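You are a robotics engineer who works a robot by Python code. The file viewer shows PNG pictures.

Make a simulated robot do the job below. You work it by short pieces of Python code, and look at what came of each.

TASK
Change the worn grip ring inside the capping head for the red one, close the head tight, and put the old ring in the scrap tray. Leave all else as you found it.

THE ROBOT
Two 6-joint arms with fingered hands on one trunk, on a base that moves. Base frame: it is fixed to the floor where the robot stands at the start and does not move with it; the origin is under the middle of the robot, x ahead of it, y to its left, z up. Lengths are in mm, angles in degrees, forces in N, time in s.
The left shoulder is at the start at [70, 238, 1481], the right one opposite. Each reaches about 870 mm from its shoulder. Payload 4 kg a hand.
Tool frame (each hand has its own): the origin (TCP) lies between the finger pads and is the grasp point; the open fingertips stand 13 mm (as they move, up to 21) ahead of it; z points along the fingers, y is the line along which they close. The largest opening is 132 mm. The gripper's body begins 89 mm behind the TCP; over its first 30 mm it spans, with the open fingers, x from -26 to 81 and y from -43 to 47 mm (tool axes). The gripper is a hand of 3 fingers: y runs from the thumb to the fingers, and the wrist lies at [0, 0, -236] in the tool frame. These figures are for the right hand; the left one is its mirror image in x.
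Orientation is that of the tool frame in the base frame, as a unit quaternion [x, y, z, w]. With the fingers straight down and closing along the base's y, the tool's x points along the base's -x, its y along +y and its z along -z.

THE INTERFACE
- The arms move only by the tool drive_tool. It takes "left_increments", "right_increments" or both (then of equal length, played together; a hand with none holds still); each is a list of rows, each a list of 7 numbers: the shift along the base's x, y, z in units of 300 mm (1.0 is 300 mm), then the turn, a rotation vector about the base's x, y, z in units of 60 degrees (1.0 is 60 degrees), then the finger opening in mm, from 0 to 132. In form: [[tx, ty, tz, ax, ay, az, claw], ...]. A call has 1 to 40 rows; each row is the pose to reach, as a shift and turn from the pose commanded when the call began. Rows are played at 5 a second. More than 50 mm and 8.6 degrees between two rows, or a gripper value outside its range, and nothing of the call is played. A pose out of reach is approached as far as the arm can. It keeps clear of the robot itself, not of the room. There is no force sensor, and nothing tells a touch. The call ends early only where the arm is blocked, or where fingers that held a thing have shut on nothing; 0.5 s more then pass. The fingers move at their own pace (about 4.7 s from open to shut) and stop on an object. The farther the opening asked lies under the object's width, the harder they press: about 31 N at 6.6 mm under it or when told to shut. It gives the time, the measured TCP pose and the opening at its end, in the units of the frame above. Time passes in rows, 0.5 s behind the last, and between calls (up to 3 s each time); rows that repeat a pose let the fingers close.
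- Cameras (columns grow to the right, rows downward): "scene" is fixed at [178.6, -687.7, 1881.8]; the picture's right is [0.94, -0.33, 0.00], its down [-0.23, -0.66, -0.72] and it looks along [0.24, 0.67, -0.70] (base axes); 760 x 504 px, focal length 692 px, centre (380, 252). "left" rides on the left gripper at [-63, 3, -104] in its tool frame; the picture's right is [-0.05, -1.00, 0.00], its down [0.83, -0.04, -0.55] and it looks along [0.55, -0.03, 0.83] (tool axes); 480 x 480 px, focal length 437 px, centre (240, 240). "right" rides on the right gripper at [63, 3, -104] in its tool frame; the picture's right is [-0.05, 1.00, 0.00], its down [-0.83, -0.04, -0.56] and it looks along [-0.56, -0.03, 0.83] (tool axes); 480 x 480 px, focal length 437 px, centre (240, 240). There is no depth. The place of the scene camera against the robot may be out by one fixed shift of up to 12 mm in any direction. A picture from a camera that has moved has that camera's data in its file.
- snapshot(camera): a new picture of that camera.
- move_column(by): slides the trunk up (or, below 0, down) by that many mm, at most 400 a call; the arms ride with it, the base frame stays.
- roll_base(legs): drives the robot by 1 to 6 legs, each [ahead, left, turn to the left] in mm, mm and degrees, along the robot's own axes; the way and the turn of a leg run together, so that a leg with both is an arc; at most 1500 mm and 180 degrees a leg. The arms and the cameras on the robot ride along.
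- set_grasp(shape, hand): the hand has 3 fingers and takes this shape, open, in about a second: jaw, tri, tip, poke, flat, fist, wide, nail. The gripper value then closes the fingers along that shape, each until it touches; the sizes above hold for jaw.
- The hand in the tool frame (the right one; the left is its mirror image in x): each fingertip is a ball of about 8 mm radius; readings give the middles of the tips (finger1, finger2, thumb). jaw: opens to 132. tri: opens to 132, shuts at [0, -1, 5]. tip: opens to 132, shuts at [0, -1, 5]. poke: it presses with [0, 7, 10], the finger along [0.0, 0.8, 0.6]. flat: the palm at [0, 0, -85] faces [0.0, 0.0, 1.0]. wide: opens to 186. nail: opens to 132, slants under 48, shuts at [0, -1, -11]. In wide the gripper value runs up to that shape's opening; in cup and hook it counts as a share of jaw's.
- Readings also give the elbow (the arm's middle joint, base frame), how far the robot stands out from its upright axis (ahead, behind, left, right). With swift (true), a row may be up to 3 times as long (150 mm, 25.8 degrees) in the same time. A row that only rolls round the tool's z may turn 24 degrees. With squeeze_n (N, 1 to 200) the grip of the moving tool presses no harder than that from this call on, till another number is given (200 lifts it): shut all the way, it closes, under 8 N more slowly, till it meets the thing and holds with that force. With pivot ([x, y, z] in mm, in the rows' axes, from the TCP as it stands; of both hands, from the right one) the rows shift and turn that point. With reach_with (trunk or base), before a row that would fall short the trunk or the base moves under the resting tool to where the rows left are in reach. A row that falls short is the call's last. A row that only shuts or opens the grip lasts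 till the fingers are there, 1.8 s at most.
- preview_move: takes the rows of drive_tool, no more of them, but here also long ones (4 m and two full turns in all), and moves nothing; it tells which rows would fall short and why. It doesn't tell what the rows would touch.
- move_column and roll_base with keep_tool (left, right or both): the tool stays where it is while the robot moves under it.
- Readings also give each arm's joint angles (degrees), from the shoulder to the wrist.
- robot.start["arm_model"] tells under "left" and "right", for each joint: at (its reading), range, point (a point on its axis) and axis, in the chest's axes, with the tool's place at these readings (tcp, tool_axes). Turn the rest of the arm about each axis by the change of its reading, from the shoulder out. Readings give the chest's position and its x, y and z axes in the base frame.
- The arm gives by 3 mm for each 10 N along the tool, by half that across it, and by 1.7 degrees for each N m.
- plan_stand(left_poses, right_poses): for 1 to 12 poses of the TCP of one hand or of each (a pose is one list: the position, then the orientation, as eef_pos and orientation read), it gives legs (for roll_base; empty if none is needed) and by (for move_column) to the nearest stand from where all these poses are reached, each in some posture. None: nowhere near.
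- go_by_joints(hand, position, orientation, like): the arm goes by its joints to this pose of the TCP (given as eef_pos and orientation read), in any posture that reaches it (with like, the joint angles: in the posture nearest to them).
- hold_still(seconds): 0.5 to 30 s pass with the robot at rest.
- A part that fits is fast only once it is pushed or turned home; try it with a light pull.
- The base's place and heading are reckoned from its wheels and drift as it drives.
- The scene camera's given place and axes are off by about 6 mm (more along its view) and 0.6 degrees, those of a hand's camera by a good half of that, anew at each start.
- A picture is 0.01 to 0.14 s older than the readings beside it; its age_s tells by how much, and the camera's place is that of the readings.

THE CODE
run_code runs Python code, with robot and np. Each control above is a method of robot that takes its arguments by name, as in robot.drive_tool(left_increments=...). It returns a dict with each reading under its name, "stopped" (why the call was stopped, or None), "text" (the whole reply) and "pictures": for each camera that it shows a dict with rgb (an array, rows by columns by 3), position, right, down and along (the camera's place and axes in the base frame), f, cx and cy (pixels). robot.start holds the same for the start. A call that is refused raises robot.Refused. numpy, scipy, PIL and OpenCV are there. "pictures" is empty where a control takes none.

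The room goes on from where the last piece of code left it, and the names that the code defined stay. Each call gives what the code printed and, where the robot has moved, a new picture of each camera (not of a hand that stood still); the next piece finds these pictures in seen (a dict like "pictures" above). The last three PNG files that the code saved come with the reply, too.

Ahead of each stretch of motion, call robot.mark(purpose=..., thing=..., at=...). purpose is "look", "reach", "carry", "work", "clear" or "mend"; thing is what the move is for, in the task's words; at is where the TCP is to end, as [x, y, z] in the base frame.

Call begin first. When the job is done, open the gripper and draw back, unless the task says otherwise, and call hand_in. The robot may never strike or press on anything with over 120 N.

Request:
begin()

```text
The code runs in /workdir/runs/start0.
clock: 0.0
left_eef_pos: [358.2, 506.7, 1055.2]
left_orientation: [0.0, 1.0, -0.001, -0.001]
left_gripper_width: 132.0
left_shape: jaw
left_fingertips: [[-11.8, 74.1, 5.0], [11.8, 74.5, 4.6], [-0.4, -74.6, 4.0]]
left_joint angles: [-30.7, 86.6, 0.0, 104.7, 78.2, -61.3, 106.8]
left_elbow: [86.1, 560.0, 1448.7]
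right_eef_pos: [544.7, -236.2, 1029.7]
right_orientation: [0.0, 1.0, 0.0, -0.001]
right_gripper_width: 132.1
right_shape: jaw
right_fingertips: [[11.7, 73.5, 5.2], [-11.6, 74.0, 4.6], [-0.4, -75.5, 4.5]]
right_joint angles: [24.8, 0.0, 0.0, 82.6, 0.0, -107.4, -90.0]
right_elbow: [234.1, -237.9, 1205.2]
trunk travel left (down, up): [-926.0, 14.0]
robot x, y, heading: [0.2, -2.4, -0.1]
stands out: [581.0, 235.0, 620.0, 322.0]
chest position: [3.8, 1.6, 1480.0]
chest axes: [[1.0, 0.0, -0.0022], [0.0, 1.0, -0.0012], [0.0022, 0.0012, 1.0]]
at 0 s; pictures: scene, right, left
```

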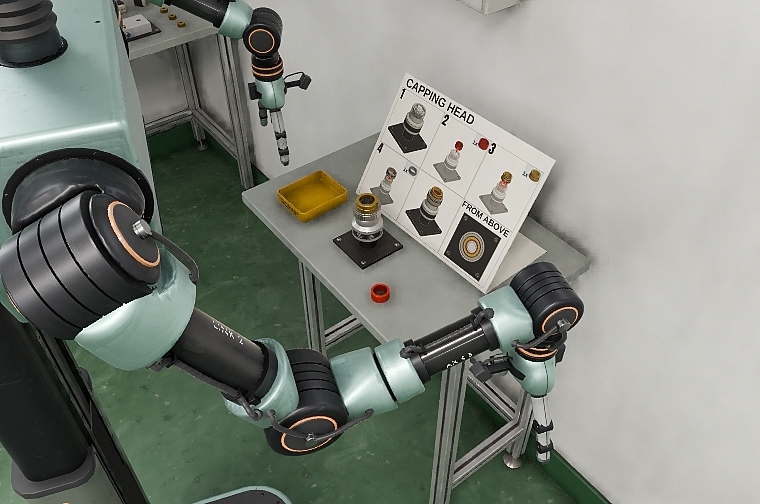

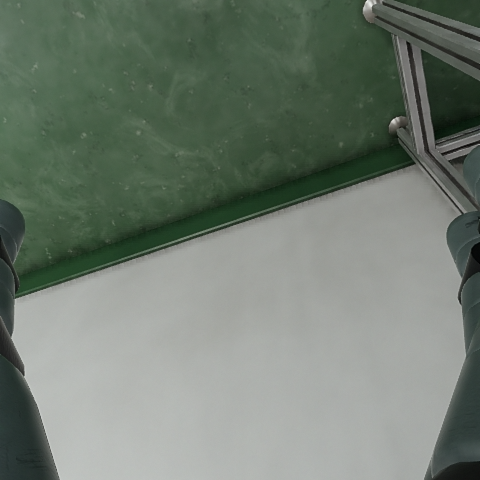

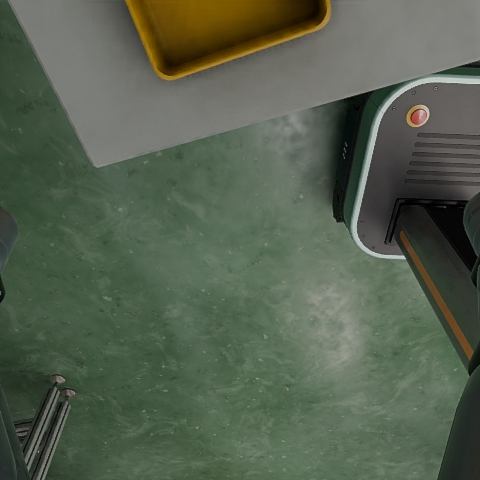

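```python
from PIL import Image
import cv2, json
print(robot.start.keys())
for k,v in robot.start['pictures'].items():
    print(k,{a:b for a,b in v.items() if a!='rgb'})
print(robot.start['arm_model'])
print(robot.start['text'])
s=robot.start['pictures']['scene']['rgb']
def crop(img,x0,y0,x1,y1,k,name):
    Image.fromarray(np.asarray(img)[y0:y1,x0:x1].astype(np.uint8)).resize(((x1-x0)*k,(y1-y0)*k),Image.LANCZOS).save(name)
crop(s,350,60,570,300,5,'a.png')
crop(s,260,160,420,320,6,'b.png')
```

```text
dict_keys(['stopped', 'text', 'clock', 'left_eef_pos', 'left_orientation', 'left_gripper_width', 'left_shape', 'left_fingertips', 'left_joint angles', 'left_elbow', 'right_eef_pos', 'right_orientation', 'right_gripper_width', 'right_shape', 'right_fingertips', 'right_joint angles', 'right_elbow', 'trunk travel left (down, up)', 'robot x, y, heading', 'stands out', 'chest position', 'chest axes', 'pictures', 'arm_model'])
scene {'position': array([ 178.6, -687.7, 1881.8]), 'right': array([ 0.9424, -0.3346,  0.    ]), 'down': array([-0.2339, -0.6587, -0.7151]), 'along': array([ 0.2393,  0.6739, -0.699 ]), 'f': 692.4, 'cx': 380.0, 'cy': 252.0, 'age_s': 0.032}
right {'position': array([ 481.8, -232.4, 1132.7]), 'right': array([ 0.0517,  0.9987, -0.0011]), 'down': array([ 0.8311, -0.0424,  0.5545]), 'along': array([ 0.5537, -0.0295, -0.8321]), 'f': 437.0, 'cx': 240.0, 'cy': 240.0, 'age_s': 0.053}
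left {'position': array([ 424.3,  513.2, 1157.8]), 'right': array([ 5.090e-02, -9.987e-01,  3.000e-04]), 'down': array([-0.8303, -0.0422,  0.5558]), 'along': array([-0.555 , -0.0285, -0.8314]), 'f': 437.0, 'cx': 240.0, 'cy': 240.0, 'age_s': 0.04}
{'left': {'at': [-30.66, 86.58, 0.0, 104.74, 78.19, -61.27, 106.81], 'range': [[-66.0, 170.0], [-23.0, 147.0], [0.0, 0.0], [2.0, 144.0], [-164.0, 164.0], [-115.0, 115.0], [-172.0, 172.0]], 'point': [[66.8, 166.1, 0.8], [66.8, 235.9, 0.9], [63.9, 331.9, -4.0], [82.9, 555.9, -30.4], [173.4, 559.2, -84.0], [353.8, 504.9, -186.7], [353.9, 505.0, -241.7]], 'axis': [[0.0, -1.0, -0.0012], [0.8613, 0.0006, -0.508], [0.0, 0.0, 0.0], [-0.5071, -0.0586, -0.8599], [-0.8407, 0.2533, 0.4786], [-0.2895, -0.9572, -0.0019], [-0.0028, -0.0012, 1.0]], 'slides': [False, False, False, False, False, False, False], 'tcp': [354.4, 505.2, -423.1], 'tool_axes': [[-1.0, 0.0003, -0.0028], [0.0003, 1.0, 0.0012], [0.0028, 0.0012, -1.0]]}, 'right': {'at': [24.85, 0.03, 0.0, 82.61, 0.02, -107.39, -90.01], 'range': [[-66.0, 170.0], [-23.0, 147.0], [0.0, 0.0], [2.0, 144.0], [-164.0, 164.0], [-115.0, 115.0], [-172.0, 172.0]], 'point': [[66.8, -169.6, 0.4], [66.8, -239.4, 0.3], [107.4, -239.4, -86.9], [229.2, -239.2, -277.6], [334.5, -239.3, -275.7], [539.0, -239.3, -210.9], [539.2, -239.3, -265.9]], 'axis': [[0.0, -1.0, -0.0012], [-0.9065, 0.0005, -0.4222], [0.0, 0.0, 0.0], [-0.0002, -1.0, -0.0008], [0.9533, -0.0004, 0.302], [-0.0001, -1.0, -0.0012], [0.0034, 0.0012, -1.0]], 'slides': [False, False, False, False, False, False, False], 'tcp': [539.8, -239.1, -447.2], 'tool_axes': [[-1.0, -0.0002, -0.0034], [-0.0002, 1.0, 0.0012], [0.0034, 0.0012, -1.0]]}}
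clock: 0.0
left_eef_pos: [358.2, 506.7, 1055.2]
left_orientation: [0.0, 1.0, -0.001, -0.001]
left_gripper_width: 132.0
left_shape: jaw
left_fingertips: [[-11.8, 74.1, 5.0], [11.8, 74.5, 4.6], [-0.4, -74.6, 4.0]]
left_joint angles: [-30.7, 86.6, 0.0, 104.7, 78.2, -61.3, 106.8]
left_elbow: [86.1, 560.0, 1448.7]
right_eef_pos: [544.7, -236.2, 1029.7]
right_orientation: [0.0, 1.0, 0.0, -0.001]
right_gripper_width: 132.1
right_shape: jaw
right_fingertips: [[11.7, 73.5, 5.2], [-11.6, 74.0, 4.6], [-0.4, -75.5, 4.5]]
right_joint angles: [24.8, 0.0, 0.0, 82.6, 0.0, -107.4, -90.0]
right_elbow: [234.1, -237.9, 1205.2]
trunk travel left (down, up): [-926.0, 14.0]
robot x, y, heading: [0.2, -2.4, -0.1]
stands out: [581.0, 235.0, 620.0, 322.0]
chest position: [3.8, 1.6, 1480.0]
chest axes: [[1.0, 0.0, -0.0022], [0.0, 1.0, -0.0012], [0.0022, 0.0012, 1.0]]
at 0 s; pictures: a.png, b.png
```

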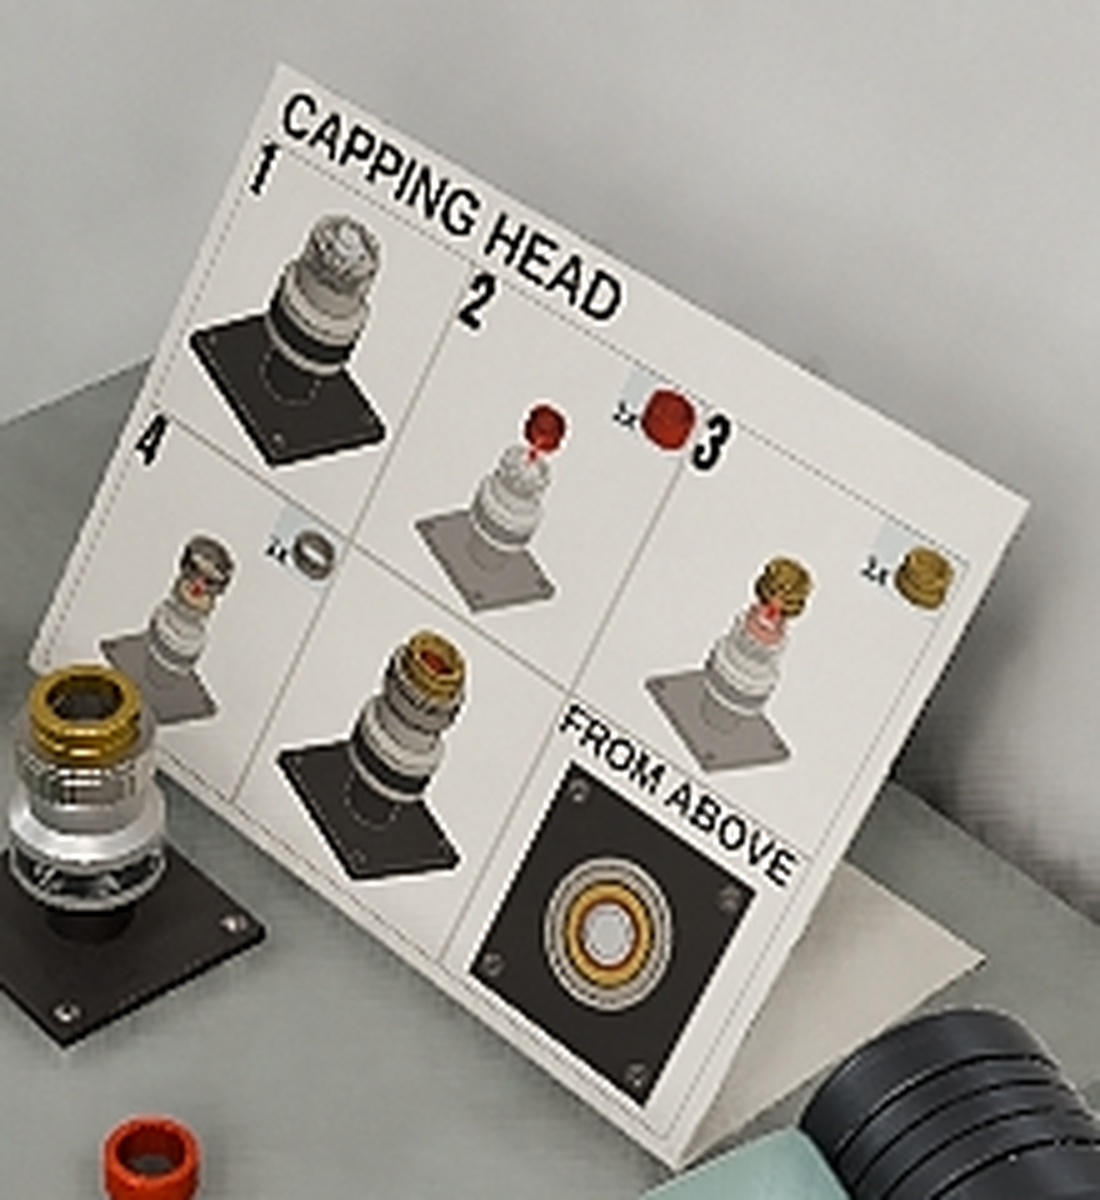

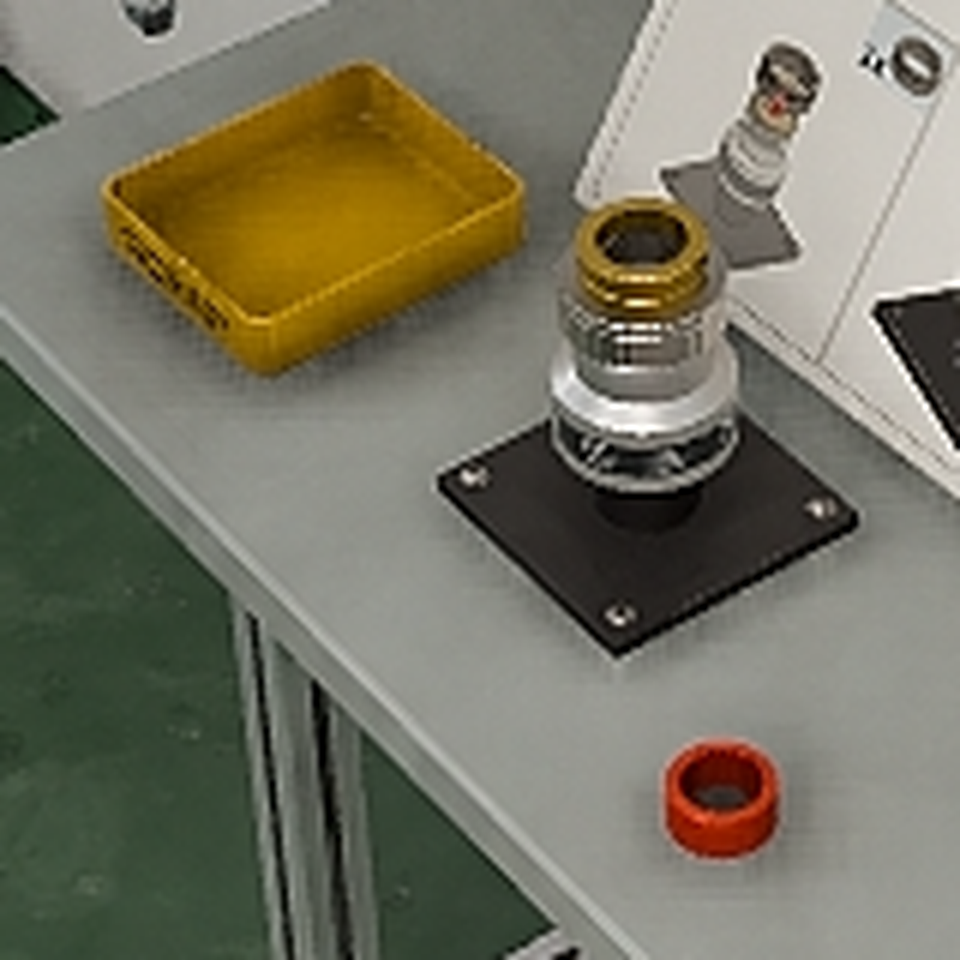

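```python
def snap(cam,n=1):
    ps=[robot.snapshot(camera=cam)['pictures'][cam] for i in range(n)]
    p=dict(ps[-1]); p['rgb']=np.mean([q['rgb'].astype(float) for q in ps],0).clip(0,255).round().astype(np.uint8)
    return p
r=robot.snapshot(camera='scene'); print(r['text'])
S0=snap('scene',8); L0=snap('left',2); R0=snap('right',2)
print(np.abs(S0['rgb'].astype(float)-s).mean())
def ray(p,u,v):
    d=np.array(p['along'])+np.array(p['right'])*(u-p['cx'])/p['f']+np.array(p['down'])*(v-p['cy'])/p['f']
    return np.array(p['position'],float),d/np.linalg.norm(d)
def onz(p,u,v,z):
    o,d=ray(p,u,v); return o+d*(z-o[2])/d[2]
def proj(p,X):
    X=np.asarray(X,float)-np.array(p['position'])
    z=X@np.array(p['along'])
    return np.stack([p['cx']+p['f']*(X@np.array(p['right']))/z,p['cy']+p['f']*(X@np.array(p['down']))/z],-1)
def tri(obs):
    A=np.zeros((3,3));b=np.zeros(3);rs=[]
    for p,u,v in obs:
        o,d=ray(p,u,v);M=np.eye(3)-np.outer(d,d);A+=M;b+=M@o;rs.append((o,M))
    X=np.linalg.solve(A,b)
    return X,[np.linalg.norm(M@(X-o)) for o,M in rs]
np.set_printoptions(precision=2,suppress=True)
crop(S0['rgb'],325,180,410,275,11,'a.png')
crop(S0['rgb'],230,150,360,240,8,'b.png')
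crop(L0['rgb'],0,0,480,240,2,'c.png')
print(tri([(S0,242.5,193),(L0,98,166.5)]))
```

```text
taken
0.6680216165413534
(array([289.26, 608.43, 850.86]), [np.float64(8.557991350965223), np.float64(8.55799135096532)])
at 0 s; pictures: a.png, b.png, c.png
```

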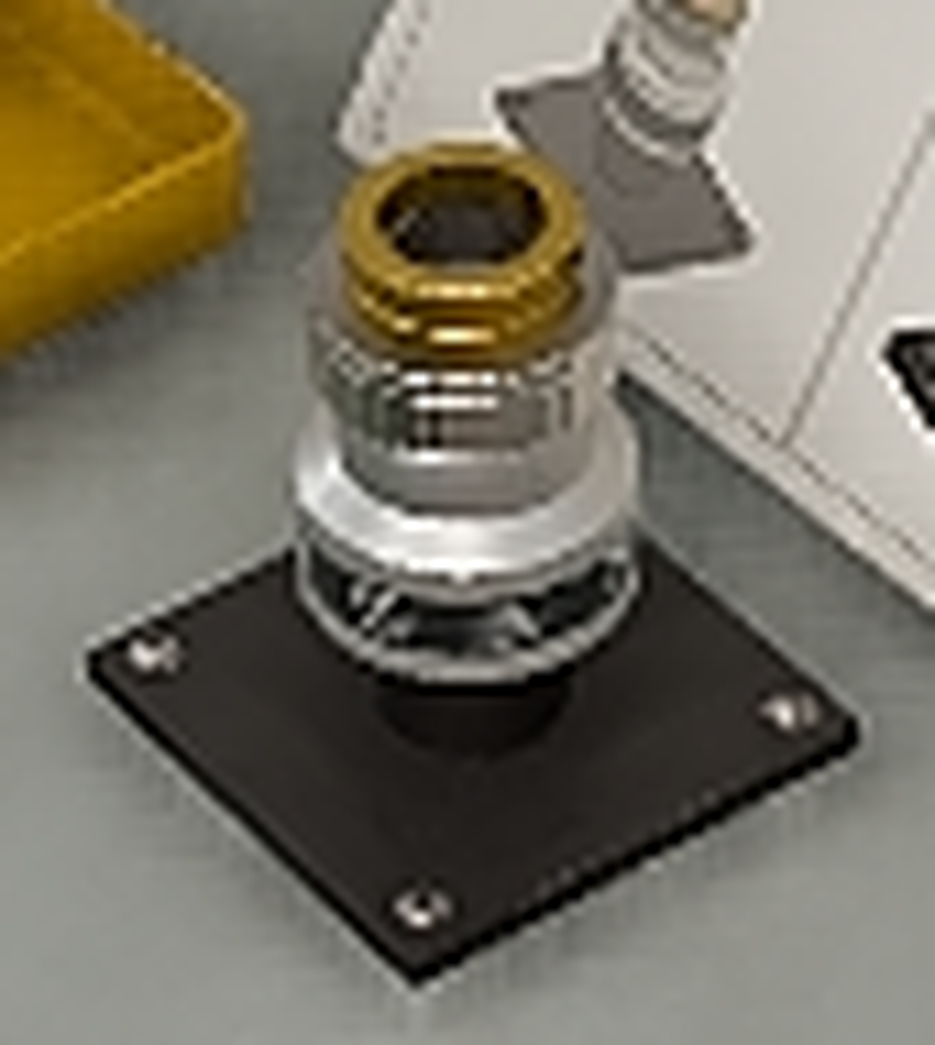

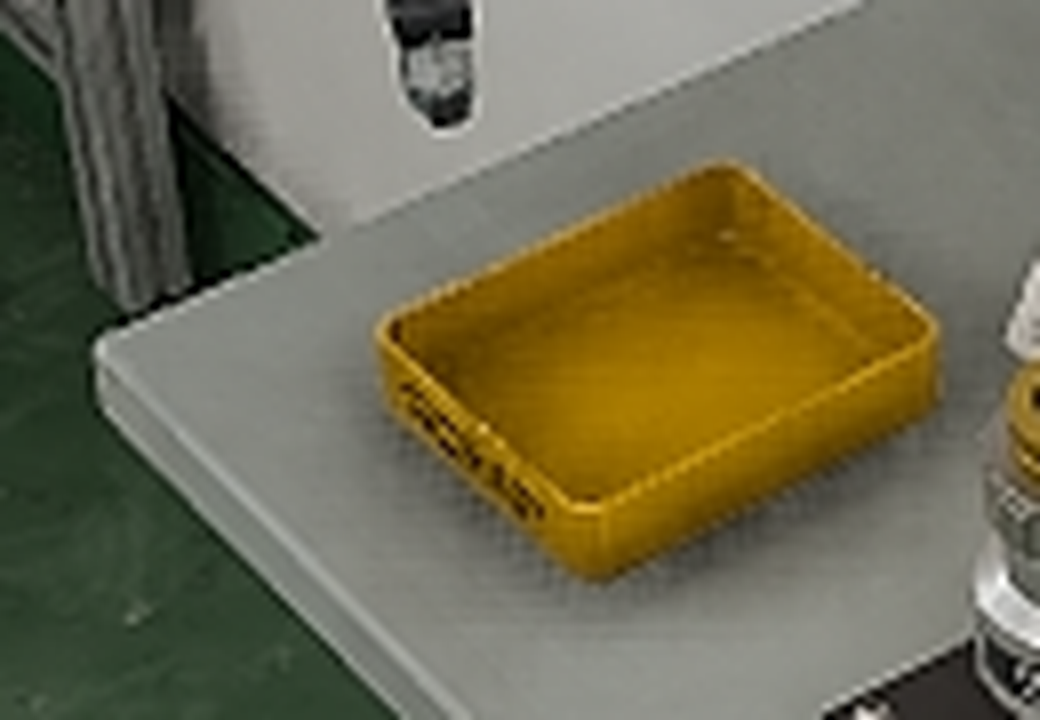

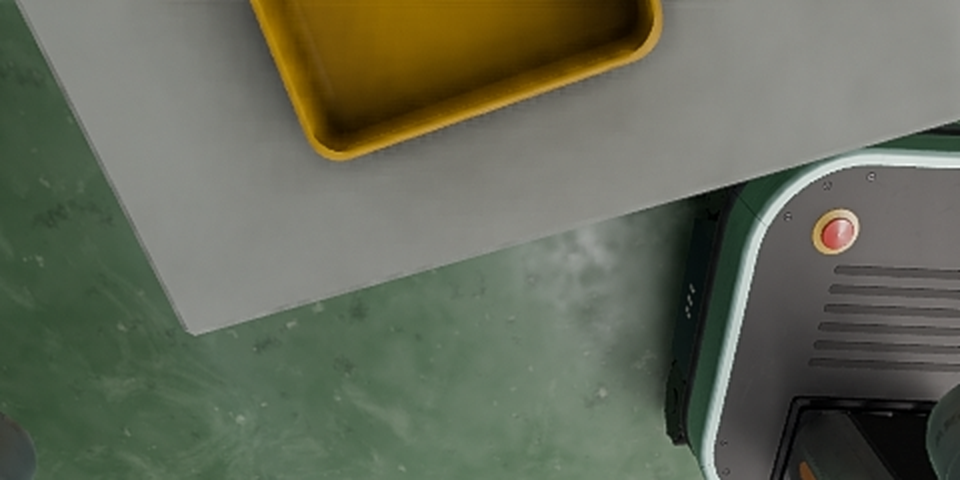

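```python
print('tray',tri([(S0,230+380/8,150+335/8),(L0,165,78)]),tri([(S0,230+590/8,150+512/8),(L0,327,25)]))
Z=850
for n,(u,v) in dict(pl1=(325+88/11,180+660/11),pl2=(325+415/11,180+975/11),pl3=(325+860/11,180+725/11),ring_b=(260+721/6,160+815/6),tab1=(242.5,193),tab2=(590,262),tab3=(380,135),tabf=(385,342),
  card1=(356,193),card2=(486,294),card3=(547,252),trayc=(312,199)).items():
    print(n,onz(S0,u,v,Z))
for z in (950,970,990,1010): print(z,onz(S0,325+462/11,180+215/11,z))
for z in (1050,1100,1150): print(z,onz(S0,406,73,z),onz(S0,556,160,z))
for h in ('left','right'):
    from scipy.spatial.transform import Rotation as Rot
    Rm=Rot.from_quat(robot.start[h+'_orientation']).as_matrix()
    T=np.array(robot.start[h+'_fingertips'])@Rm.T+np.array(robot.start[h+'_eef_pos'])
    print(h,proj(S0,T))
crop(S0['rgb'],230,0,330,180,6,'a.png')
crop(S0['rgb'],455,290,585,475,6,'b.png')
```

```text
tray (array([361.94, 553.36, 873.82]), [np.float64(8.02750780780879), np.float64(8.02750780780874)]) (array([397.43, 457.79, 872.5 ]), [np.float64(8.571977099738861), np.float64(8.571977099738797)])
pl1 [448.17 376.29 850.  ]
pl2 [481.39 272.41 850.  ]
pl3 [585.1  308.03 850.  ]
ring_b [490.13 188.62 850.  ]
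tab1 [295.17 600.26 850.  ]
tab2 [937.54 131.11 850.  ]
tab3 [676.19 713.59 850.  ]
tabf [459.63  75.6  850.  ]
card1 [544.97 511.57 850.  ]
card2 [691.99 122.2  850.  ]
card3 [867.35 187.92 850.  ]
trayc [442.29 524.94 850.  ]
950 [524.44 367.3  950.  ]
970 [517.01 344.66 970.  ]
990 [509.59 322.01 990.  ]
1010 [ 502.17  299.37 1010.  ]
1050 [ 720.84  657.76 1050.  ] [ 880.86  243.79 1050.  ]
1100 [ 688.25  576.89 1100.  ] [ 838.65  187.8  1100.  ]
1150 [ 655.65  496.01 1150.  ] [ 796.44  131.81 1150.  ]
left [[265.97 118.61]
 [255.04 120.41]
 [276.98 158.63]]
right [[485.62 374.98]
 [499.52 370.23]
 [541.76 457.66]]
at 0 s; pictures: a.png, b.png
```

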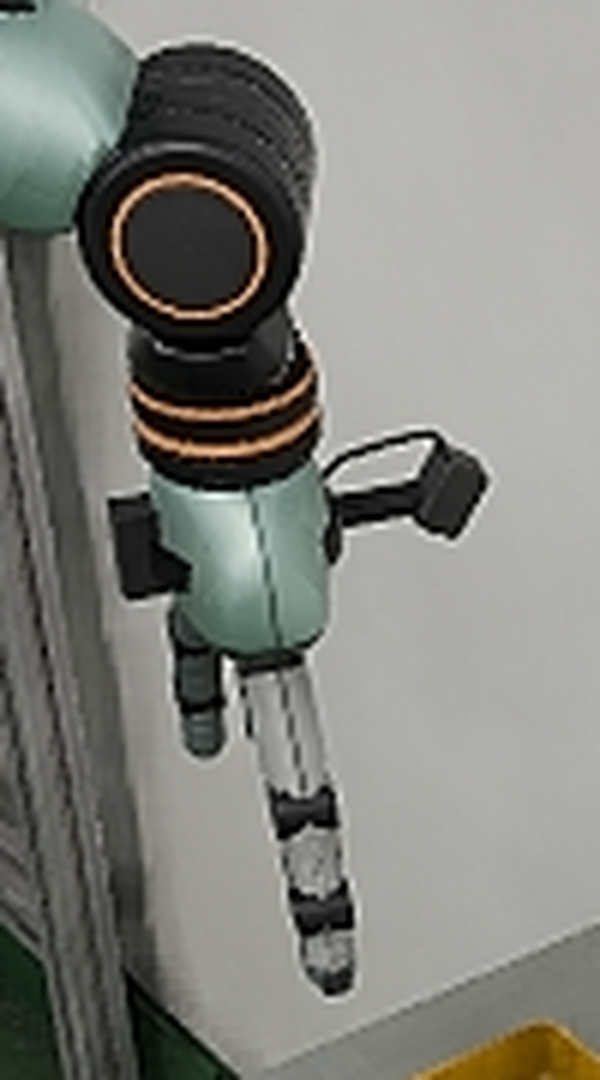

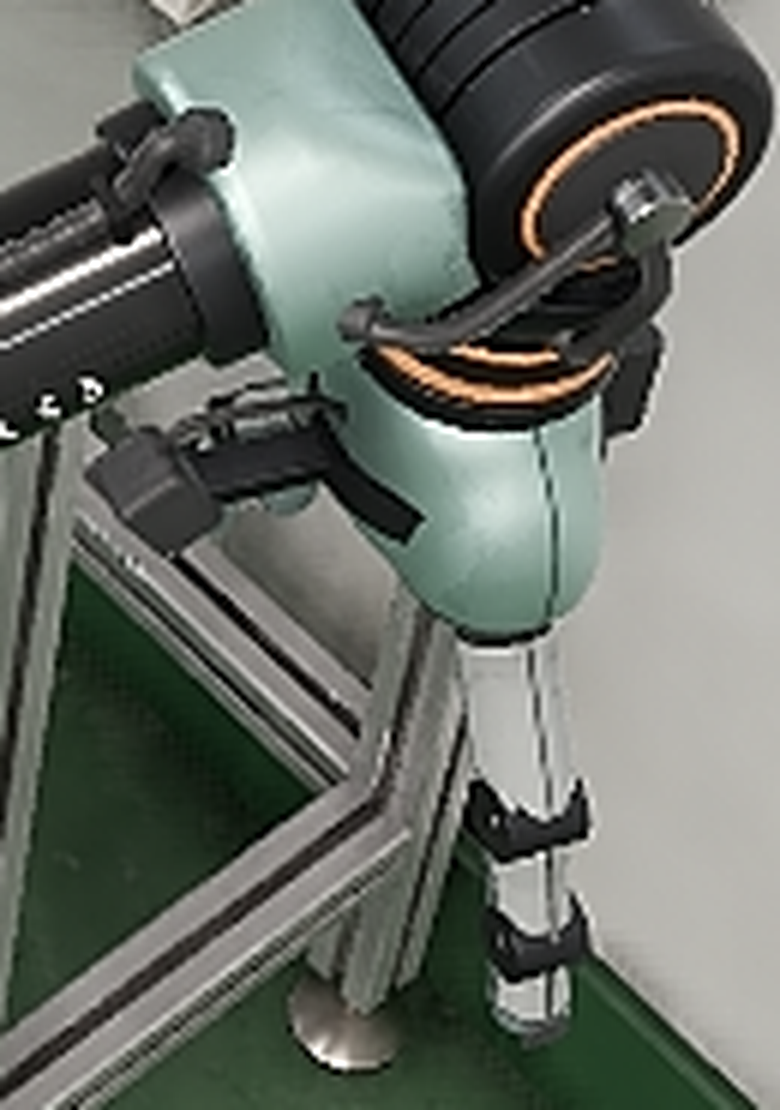

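```python
from scipy.optimize import least_squares
AM=robot.start['arm_model']
st=robot.start
def fk(q,h='left',rd=None):
    rd=rd or st
    m=AM[h];Rm=np.eye(3);t=np.zeros(3);pts=[]
    for i in range(7):
        a=np.array(m['axis'][i]);p=np.array(m['point'][i])
        pts.append(Rm@p+t)
        if np.linalg.norm(a)<.5: continue
        Ri=Rot.from_rotvec(a/np.linalg.norm(a)*np.radians(q[i]-m['at'][i])).as_matrix()
        t=Rm@(p-Ri@p)+t;Rm=Rm@Ri
    C=np.array(rd['chest axes']).T;c=np.array(rd['chest position'])
    return C@(Rm@np.array(m['tcp'])+t)+c, C@Rm@np.array(m['tool_axes']).T, np.array(pts)@C.T+c
RD=Rot.from_quat([0,1,0,0])
def ori(yaw): return Rot.from_euler('z',yaw,degrees=True)*RD
def ik(P,Rr,q0,h='left'):
    def f(q):
        p,Rm,_=fk(q,h); return np.r_[p-P,200*(Rot.from_matrix(Rm)*Rr.inv()).as_rotvec(),q[2]]
    r=least_squares(f,q0); return r.x,r.cost
q0=st['left_joint angles'];print(fk(q0)[:2])
q=q0
for P in ([400,460,1055],[450,400,1055],[505,342,1055],[505,342,950],[482,188,950],[482,188,860],[430,260,860],[430,520,900]):
    q,c=ik(np.array(P),ori(0),q);print(P,q,round(c,3))
print(ik(np.array([505,342,950]),ori(-30),q))
```

```text
(array([ 356.91,  506.67, 1055.37]), array([[-1., -0., -0.],
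       [-0.,  1.,  0.],
       [ 0.,  0., -1.]]))
[400, 460, 1055] [ -4.61  53.94  -0.   103.65  53.82 -93.45 101.01] 0.0
[450, 400, 1055] [   8.87   33.51    0.    100.18   34.84 -107.29   95.86] 0.0
[505, 342, 1055] [  19.53   17.9     0.     91.92   18.11 -111.35   90.63] 0.0
[505, 342, 950] [ 16.84  14.38   0.    77.03  13.79 -94.25  86.8 ] 0.0
[482, 188, 950] [ 11.9   -7.57  -0.    85.36  -7.47 -97.29  90.62] 0.0
[482, 188, 860] [ 13.92  -6.    -0.    66.38  -5.91 -80.41  92.44] 0.0
[430, 260, 860] [  3.54   3.17   0.    79.74   3.18 -83.29  89.43] 0.0
[430, 520, 900] [  9.31  35.39  -0.    63.56  35.79 -77.67  74.7 ] 0.0
(array([ 16.84,  14.38,  -0.  ,  77.03,  13.79, -94.25,  56.8 ]), np.float64(1.4499636536757626e-21))
at 0 s; pictures: none, as the robot has not moved
```

```python
cmd={'p':np.array(st['left_eef_pos'],float),'R':Rot.from_quat(st['left_orientation']),'yaw':0.0,'g':132.0}
last=st; PIC=[]
def show(r):
    Rm=Rot.from_quat(r['left_orientation'])
    print('t',r['clock'],'stopped',r['stopped'],'pos',r['left_eef_pos'],'cmd',cmd['p'],'yaw',cmd['yaw'],'oerr',np.degrees((Rm*ori(cmd['yaw']).inv()).as_rotvec()),'w',r['left_gripper_width'])
    print('   tips',r['left_fingertips'],'q',r['left_joint angles'],'chest',r['chest position'])
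def rows_of(poses):
    rows=[]
    for p,yaw,g in poses:
        rv=(ori(yaw)*cmd['R'].inv()).as_rotvec()
        rows.append([*((np.array(p,float)-cmd['p'])/300),*(np.degrees(rv)/60),float(g)])
    return [[float(x) for x in r] for r in rows]
def play(poses,quiet=False,**kw):
    global last
    r=robot.drive_tool(left_increments=rows_of(poses),**kw)
    p,yaw,g=poses[-1]
    cmd.update(p=np.array(p,float),R=ori(yaw),yaw=float(yaw),g=float(g))
    last=r
    if not quiet: show(r)
    if r['stopped']: print(r['text'])
    return r
def line(p,yaw=None,g=None,v=40,w=8.0,nmin=2):
    p=np.array(p,float);yaw=cmd['yaw'] if yaw is None else yaw;g=cmd['g'] if g is None else g
    need=max(np.linalg.norm(p-cmd['p'])/v,abs(yaw-cmd['yaw'])/w)
    n=max(nmin,int(np.ceil(need)))
    while True:
        sp=np.minimum(1,np.minimum(np.arange(1,n+1),np.arange(n,0,-1))/3.0)
        if sp.sum()>=need*sp.max(): break
        n+=1
    u=np.cumsum(sp)/sp.sum()
    return [(cmd['p']+(p-cmd['p'])*a,cmd['yaw']+(yaw-cmd['yaw'])*a,g) for a in u]
def grab(name):
    L=snap('left',3);S=snap('scene',3)
    d=dict(name=name,L=L,S=S,r={k:v for k,v in last.items() if k!='pictures'},cmd=dict(cmd));PIC.append(d);return d
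PIC.append(dict(name='start',L=L0,S=S0,r=st,cmd=dict(cmd)))
ps=line([462,365,1058],-160,100)
print(len(ps),robot.preview_move(left_increments=rows_of(ps))['text'])
robot.mark(purpose='reach',thing="capping head's nut",at=[462,365,1058])
r=play(ps); A=grab('in1')
crop(A['L']['rgb'][::-1,::-1],0,0,480,480,2,'a.png')
```

```text
22 every row is in reach
left fingertips at the last pose, as now bent (base frame): [[475.0, 291.0, 1054.0], [497.0, 300.0, 1054.0], [435.0, 436.0, 1055.0]]
t 5.6 stopped None pos [459.5, 364.4, 1059.7] cmd [ 462.  365. 1058.] yaw -160.0 oerr [-0.13  0.09 -0.08] w 100.2
   tips [[-12.0, 58.6, 5.5], [11.8, 58.3, 4.9], [0.0, -58.1, 4.6]] q [11.2, 26.5, 0.0, 101.9, 28.3, -111.7, -64.2] chest [3.6, 0.1, 1482.2]
at 6 s; pictures: scene, left, a.png
```

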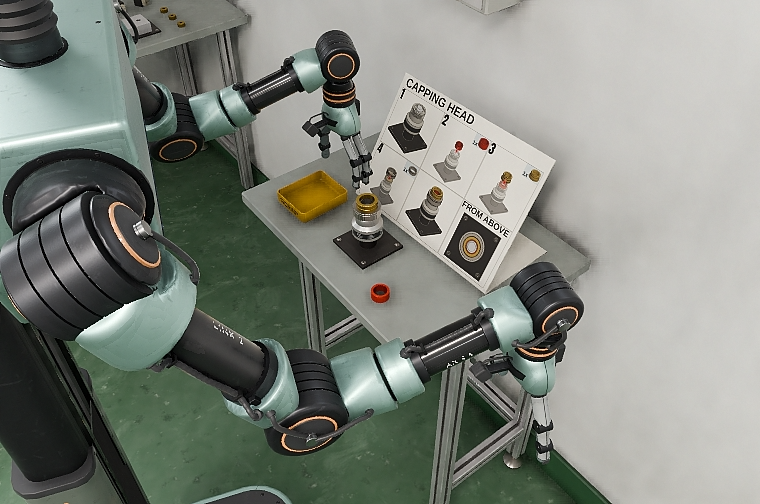

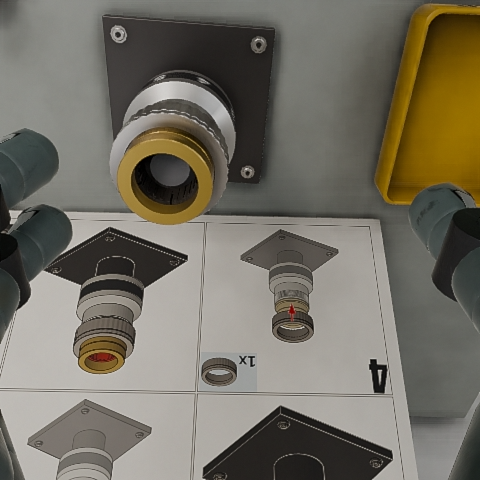

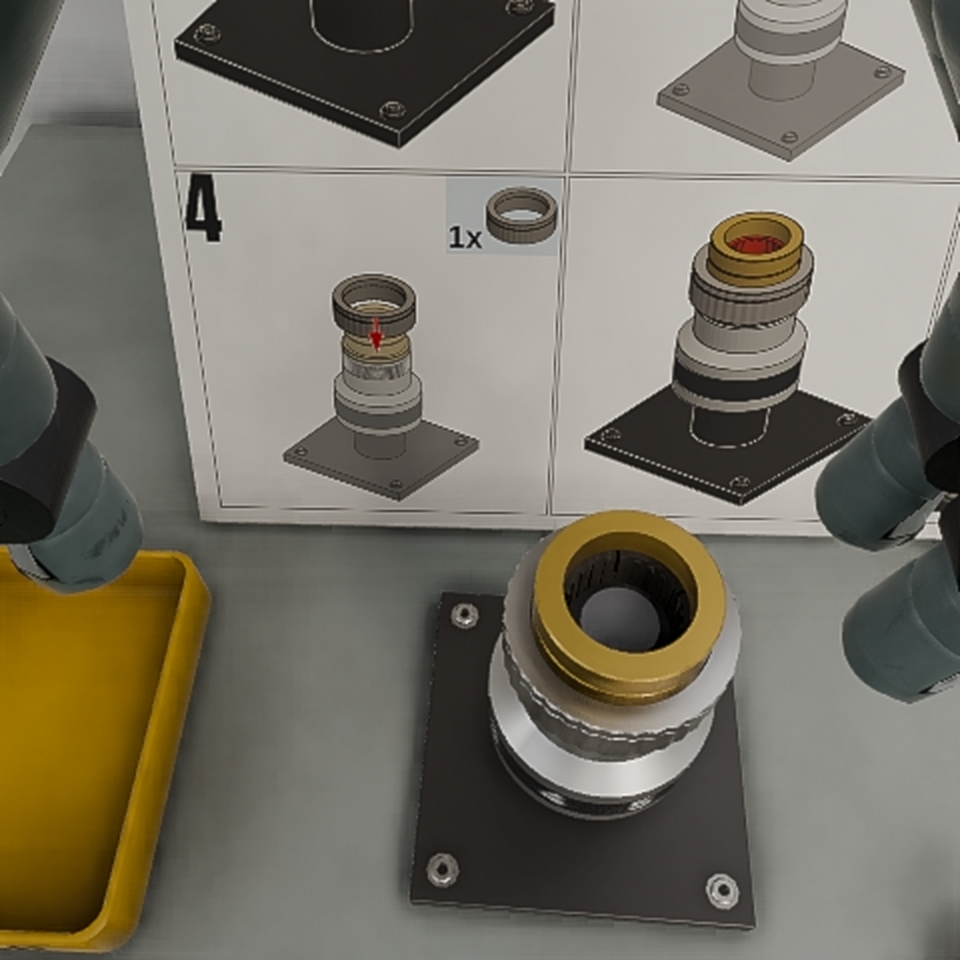

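```python
F=A['L']['rgb'][::-1,::-1]
crop(F,130,80,440,260,4,'a.png')
crop(A['L']['rgb'],90,0,290,240,5,'b.png')
print({k:v for k,v in A['L'].items() if k!='rgb'})
for n,a,b in [('top',(325+462/11,180+215/11),(165,180)),('s1',(325+155/11,180+652/11),(259,45)),('s2',(325+422/11,180+908/11),(119,34))]:
    print(n,tri([(S0,*a),(A['L'],*b)]))
# rectified card
src=np.float32([[406,73],[556,160],[486,294],[356,193]])-.5
H=cv2.getPerspectiveTransform(src,np.float32([[0,0],[1400,0],[1400,990],[0,990]]))
Image.fromarray(cv2.warpPerspective(S0['rgb'],H,(1400,990),flags=cv2.INTER_LANCZOS4)).save('c.png')
```

```text
{'position': array([ 403.6,  341.8, 1163.6]), 'right': array([-0.39,  0.92, -0.  ]), 'down': array([0.77, 0.33, 0.55]), 'along': array([ 0.51,  0.22, -0.83]), 'f': 437.0, 'cx': 240.0, 'cy': 240.0, 'age_s': 0.034}
top (array([512.39, 345.23, 966.29]), [np.float64(5.708070609362055), np.float64(5.708070609362033)])
s1 (array([453.99, 372.68, 851.45]), [np.float64(6.8096572920344505), np.float64(6.80965729203459)])
s2 (array([482.21, 286.19, 851.9 ]), [np.float64(5.322418031904096), np.float64(5.322418031904239)])
at 6 s; pictures: a.png, b.png, c.png
```

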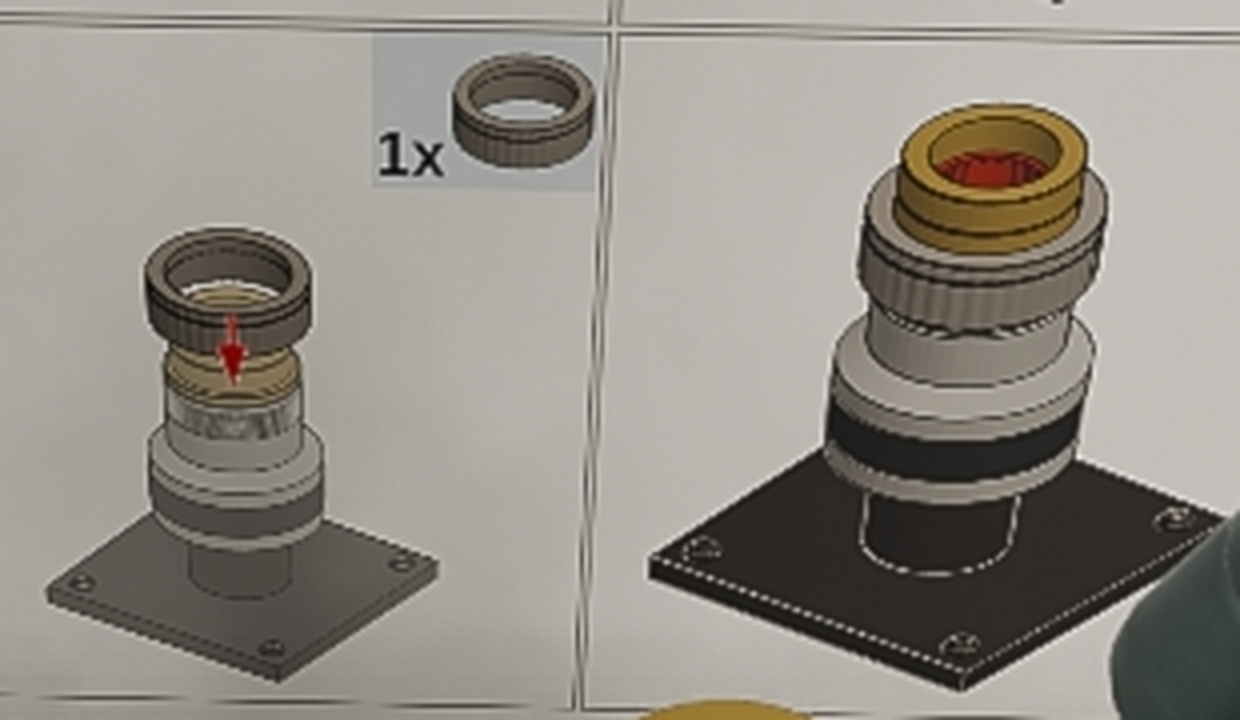

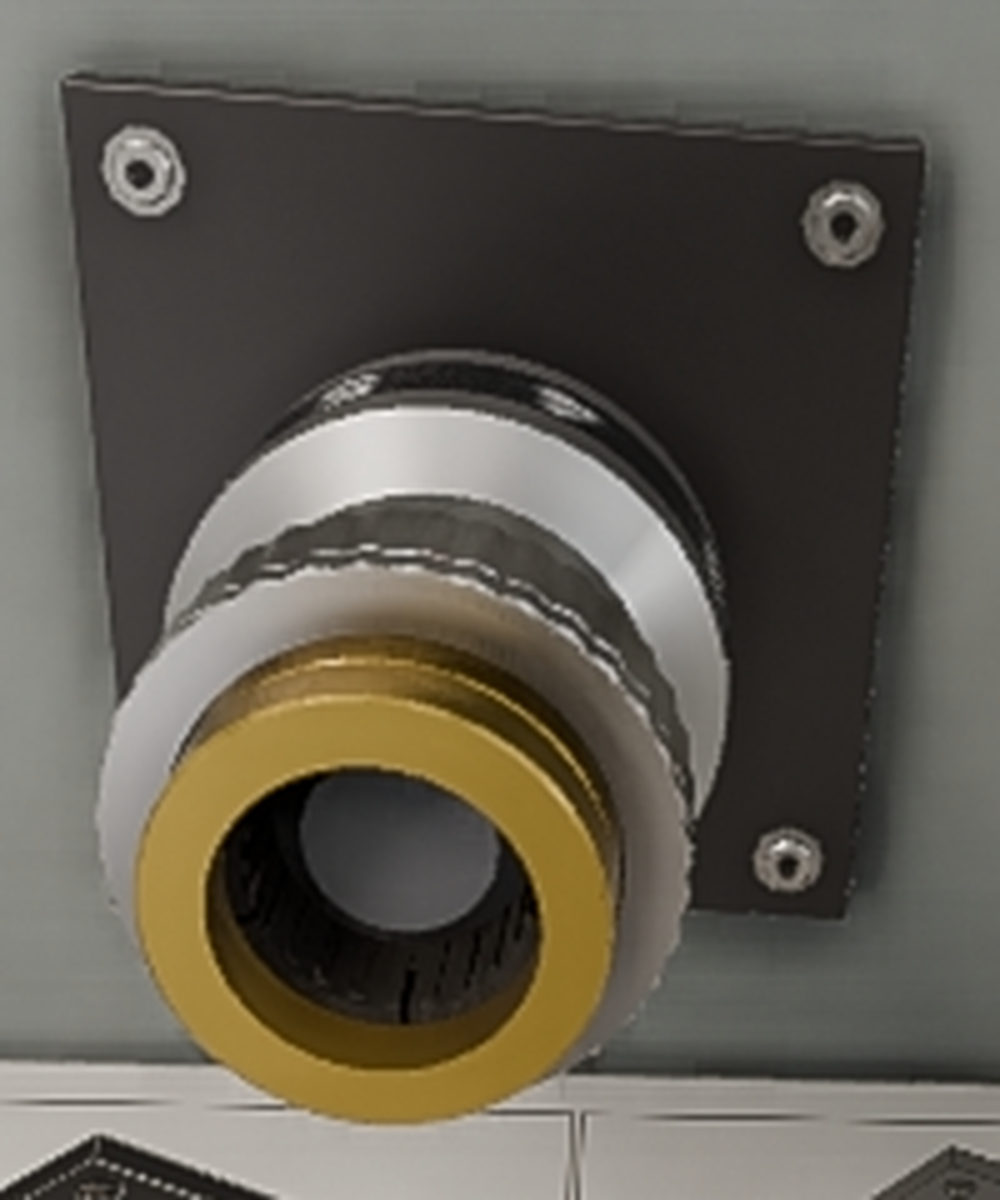

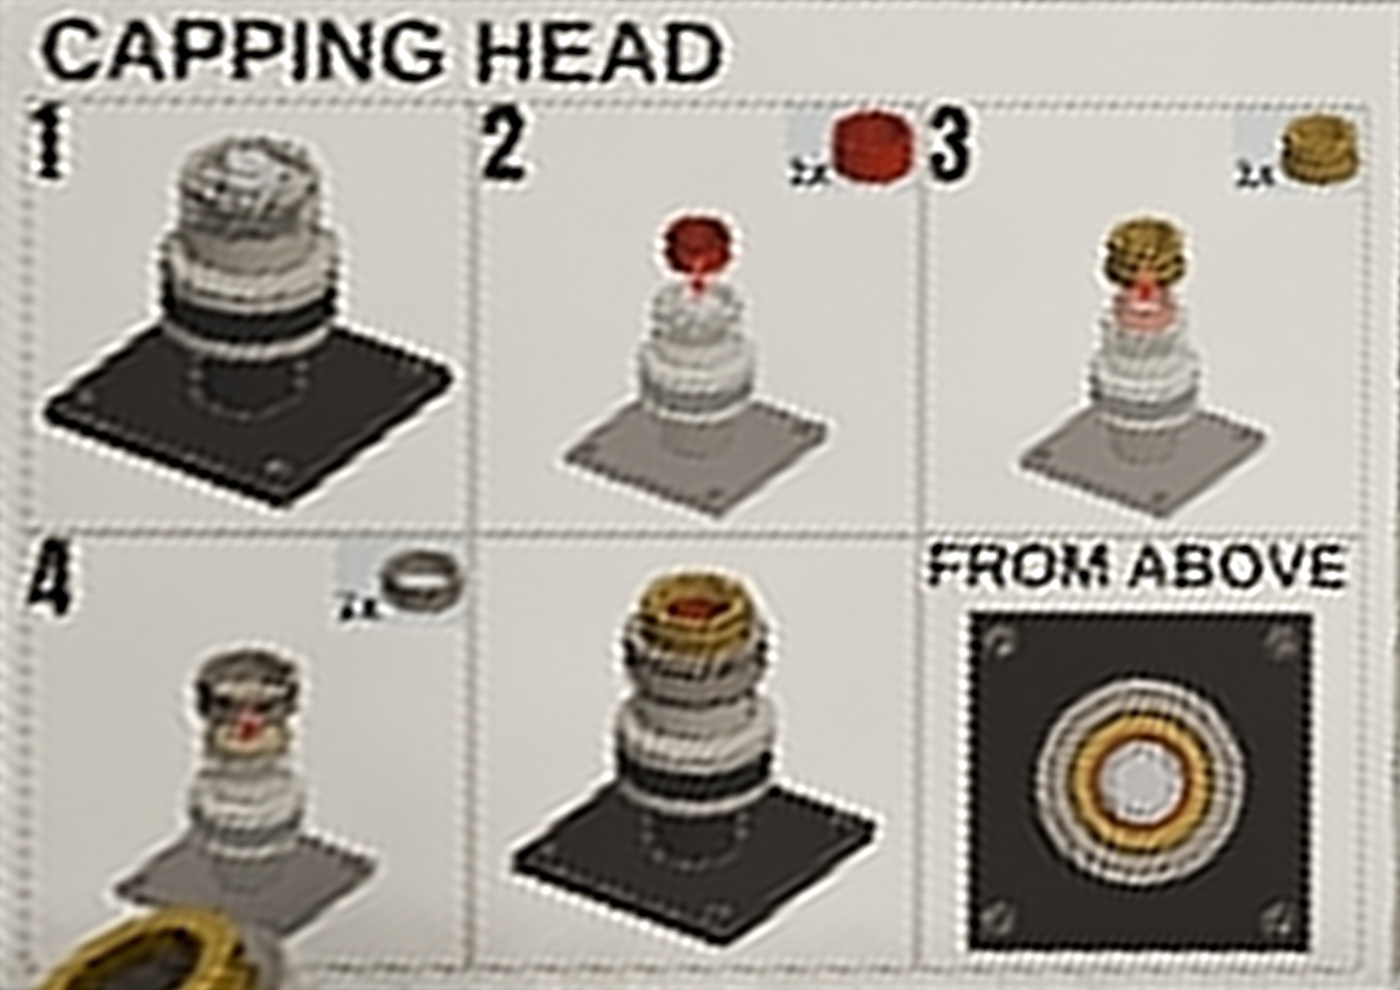

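```python
ps=line([514,342,1003],-248,100)
robot.mark(purpose='reach',thing="capping head's nut",at=[514,342,1003])
r=play(ps); B=grab('in2')
print(r['text'])
print(fk(r['left_joint angles'],rd=r)[0], fk(A['r']['left_joint angles'],rd=A['r'])[0])
crop(B['L']['rgb'],0,0,480,480,2,'a.png')
crop(B['S']['rgb'],310,130,430,275,8,'b.png')
for d in PIC:
    Rm=Rot.from_quat(d['r']['left_orientation']).as_matrix();L=d['L']
    print(Rm.T@(L['position']-np.array(d['r']['left_eef_pos'])),(Rm.T@L['along']).round(4).tolist(),(Rm.T@L['right']).round(4).tolist())
```

```text
t 8.8 stopped None pos [512.8, 343.2, 1005.1] cmd [ 514.  342. 1003.] yaw -248.0 oerr [ 0.03  0.25 -0.08] w 100.2
   tips [[-12.0, 58.6, 5.5], [11.8, 58.3, 4.9], [0.0, -58.1, 4.6]] q [18.7, 15.9, 0.0, 84.3, 15.6, -103.3, -159.6] chest [4.1, -0.2, 1482.2]
clock: 8.8
left_eef_pos: [512.8, 343.2, 1005.1]
left_orientation: [0.829, -0.56, -0.002, 0.001]
left_gripper_width: 100.2
left_shape: jaw
left_fingertips: [[-12.0, 58.6, 5.5], [11.8, 58.3, 4.9], [0.0, -58.1, 4.6]]
left_joint angles: [18.7, 15.9, 0.0, 84.3, 15.6, -103.3, -159.6]
left_elbow: [197.0, 324.1, 1196.5]
right_eef_pos: [543.8, -238.2, 1030.7]
right_orientation: [0.0, 1.0, 0.0, -0.001]
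right_gripper_width: 132.1
right_shape: jaw
right_fingertips: [[11.7, 73.5, 5.2], [-11.6, 74.0, 4.6], [-0.4, -75.5, 4.5]]
right_joint angles: [24.8, -0.1, 0.0, 82.8, -0.1, -107.5, -90.0]
right_elbow: [231.9, -236.2, 1199.0]
left joints allow a turn about the tool's z of: [10.0, -330.0]
trunk travel left (down, up): [-926.0, 14.0]
robot x, y, heading: [0.2, -2.4, -0.1]
stands out: [588.0, 235.0, 426.0, 323.0]
chest position: [4.1, -0.2, 1482.2]
chest axes: [[1.0, 0.0, -0.0028], [0.0, 1.0, -0.0003], [0.0028, 0.0003, 1.0]]
[ 510.77  340.15 1007.9 ] [ 458.25  362.72 1063.41]
[ -65.89    6.29 -102.74] [0.5533, -0.0268, 0.8326] [-0.0509, -0.9987, 0.0016]
[ -60.5     2.37 -103.76] [0.5546, -0.03, 0.8316] [-0.0535, -0.9986, -0.0003]
[ -63.66    1.07 -103.06] [0.5559, -0.0285, 0.8308] [-0.0558, -0.9984, 0.003]
at 9 s; pictures: scene, left, a.png, b.png
```

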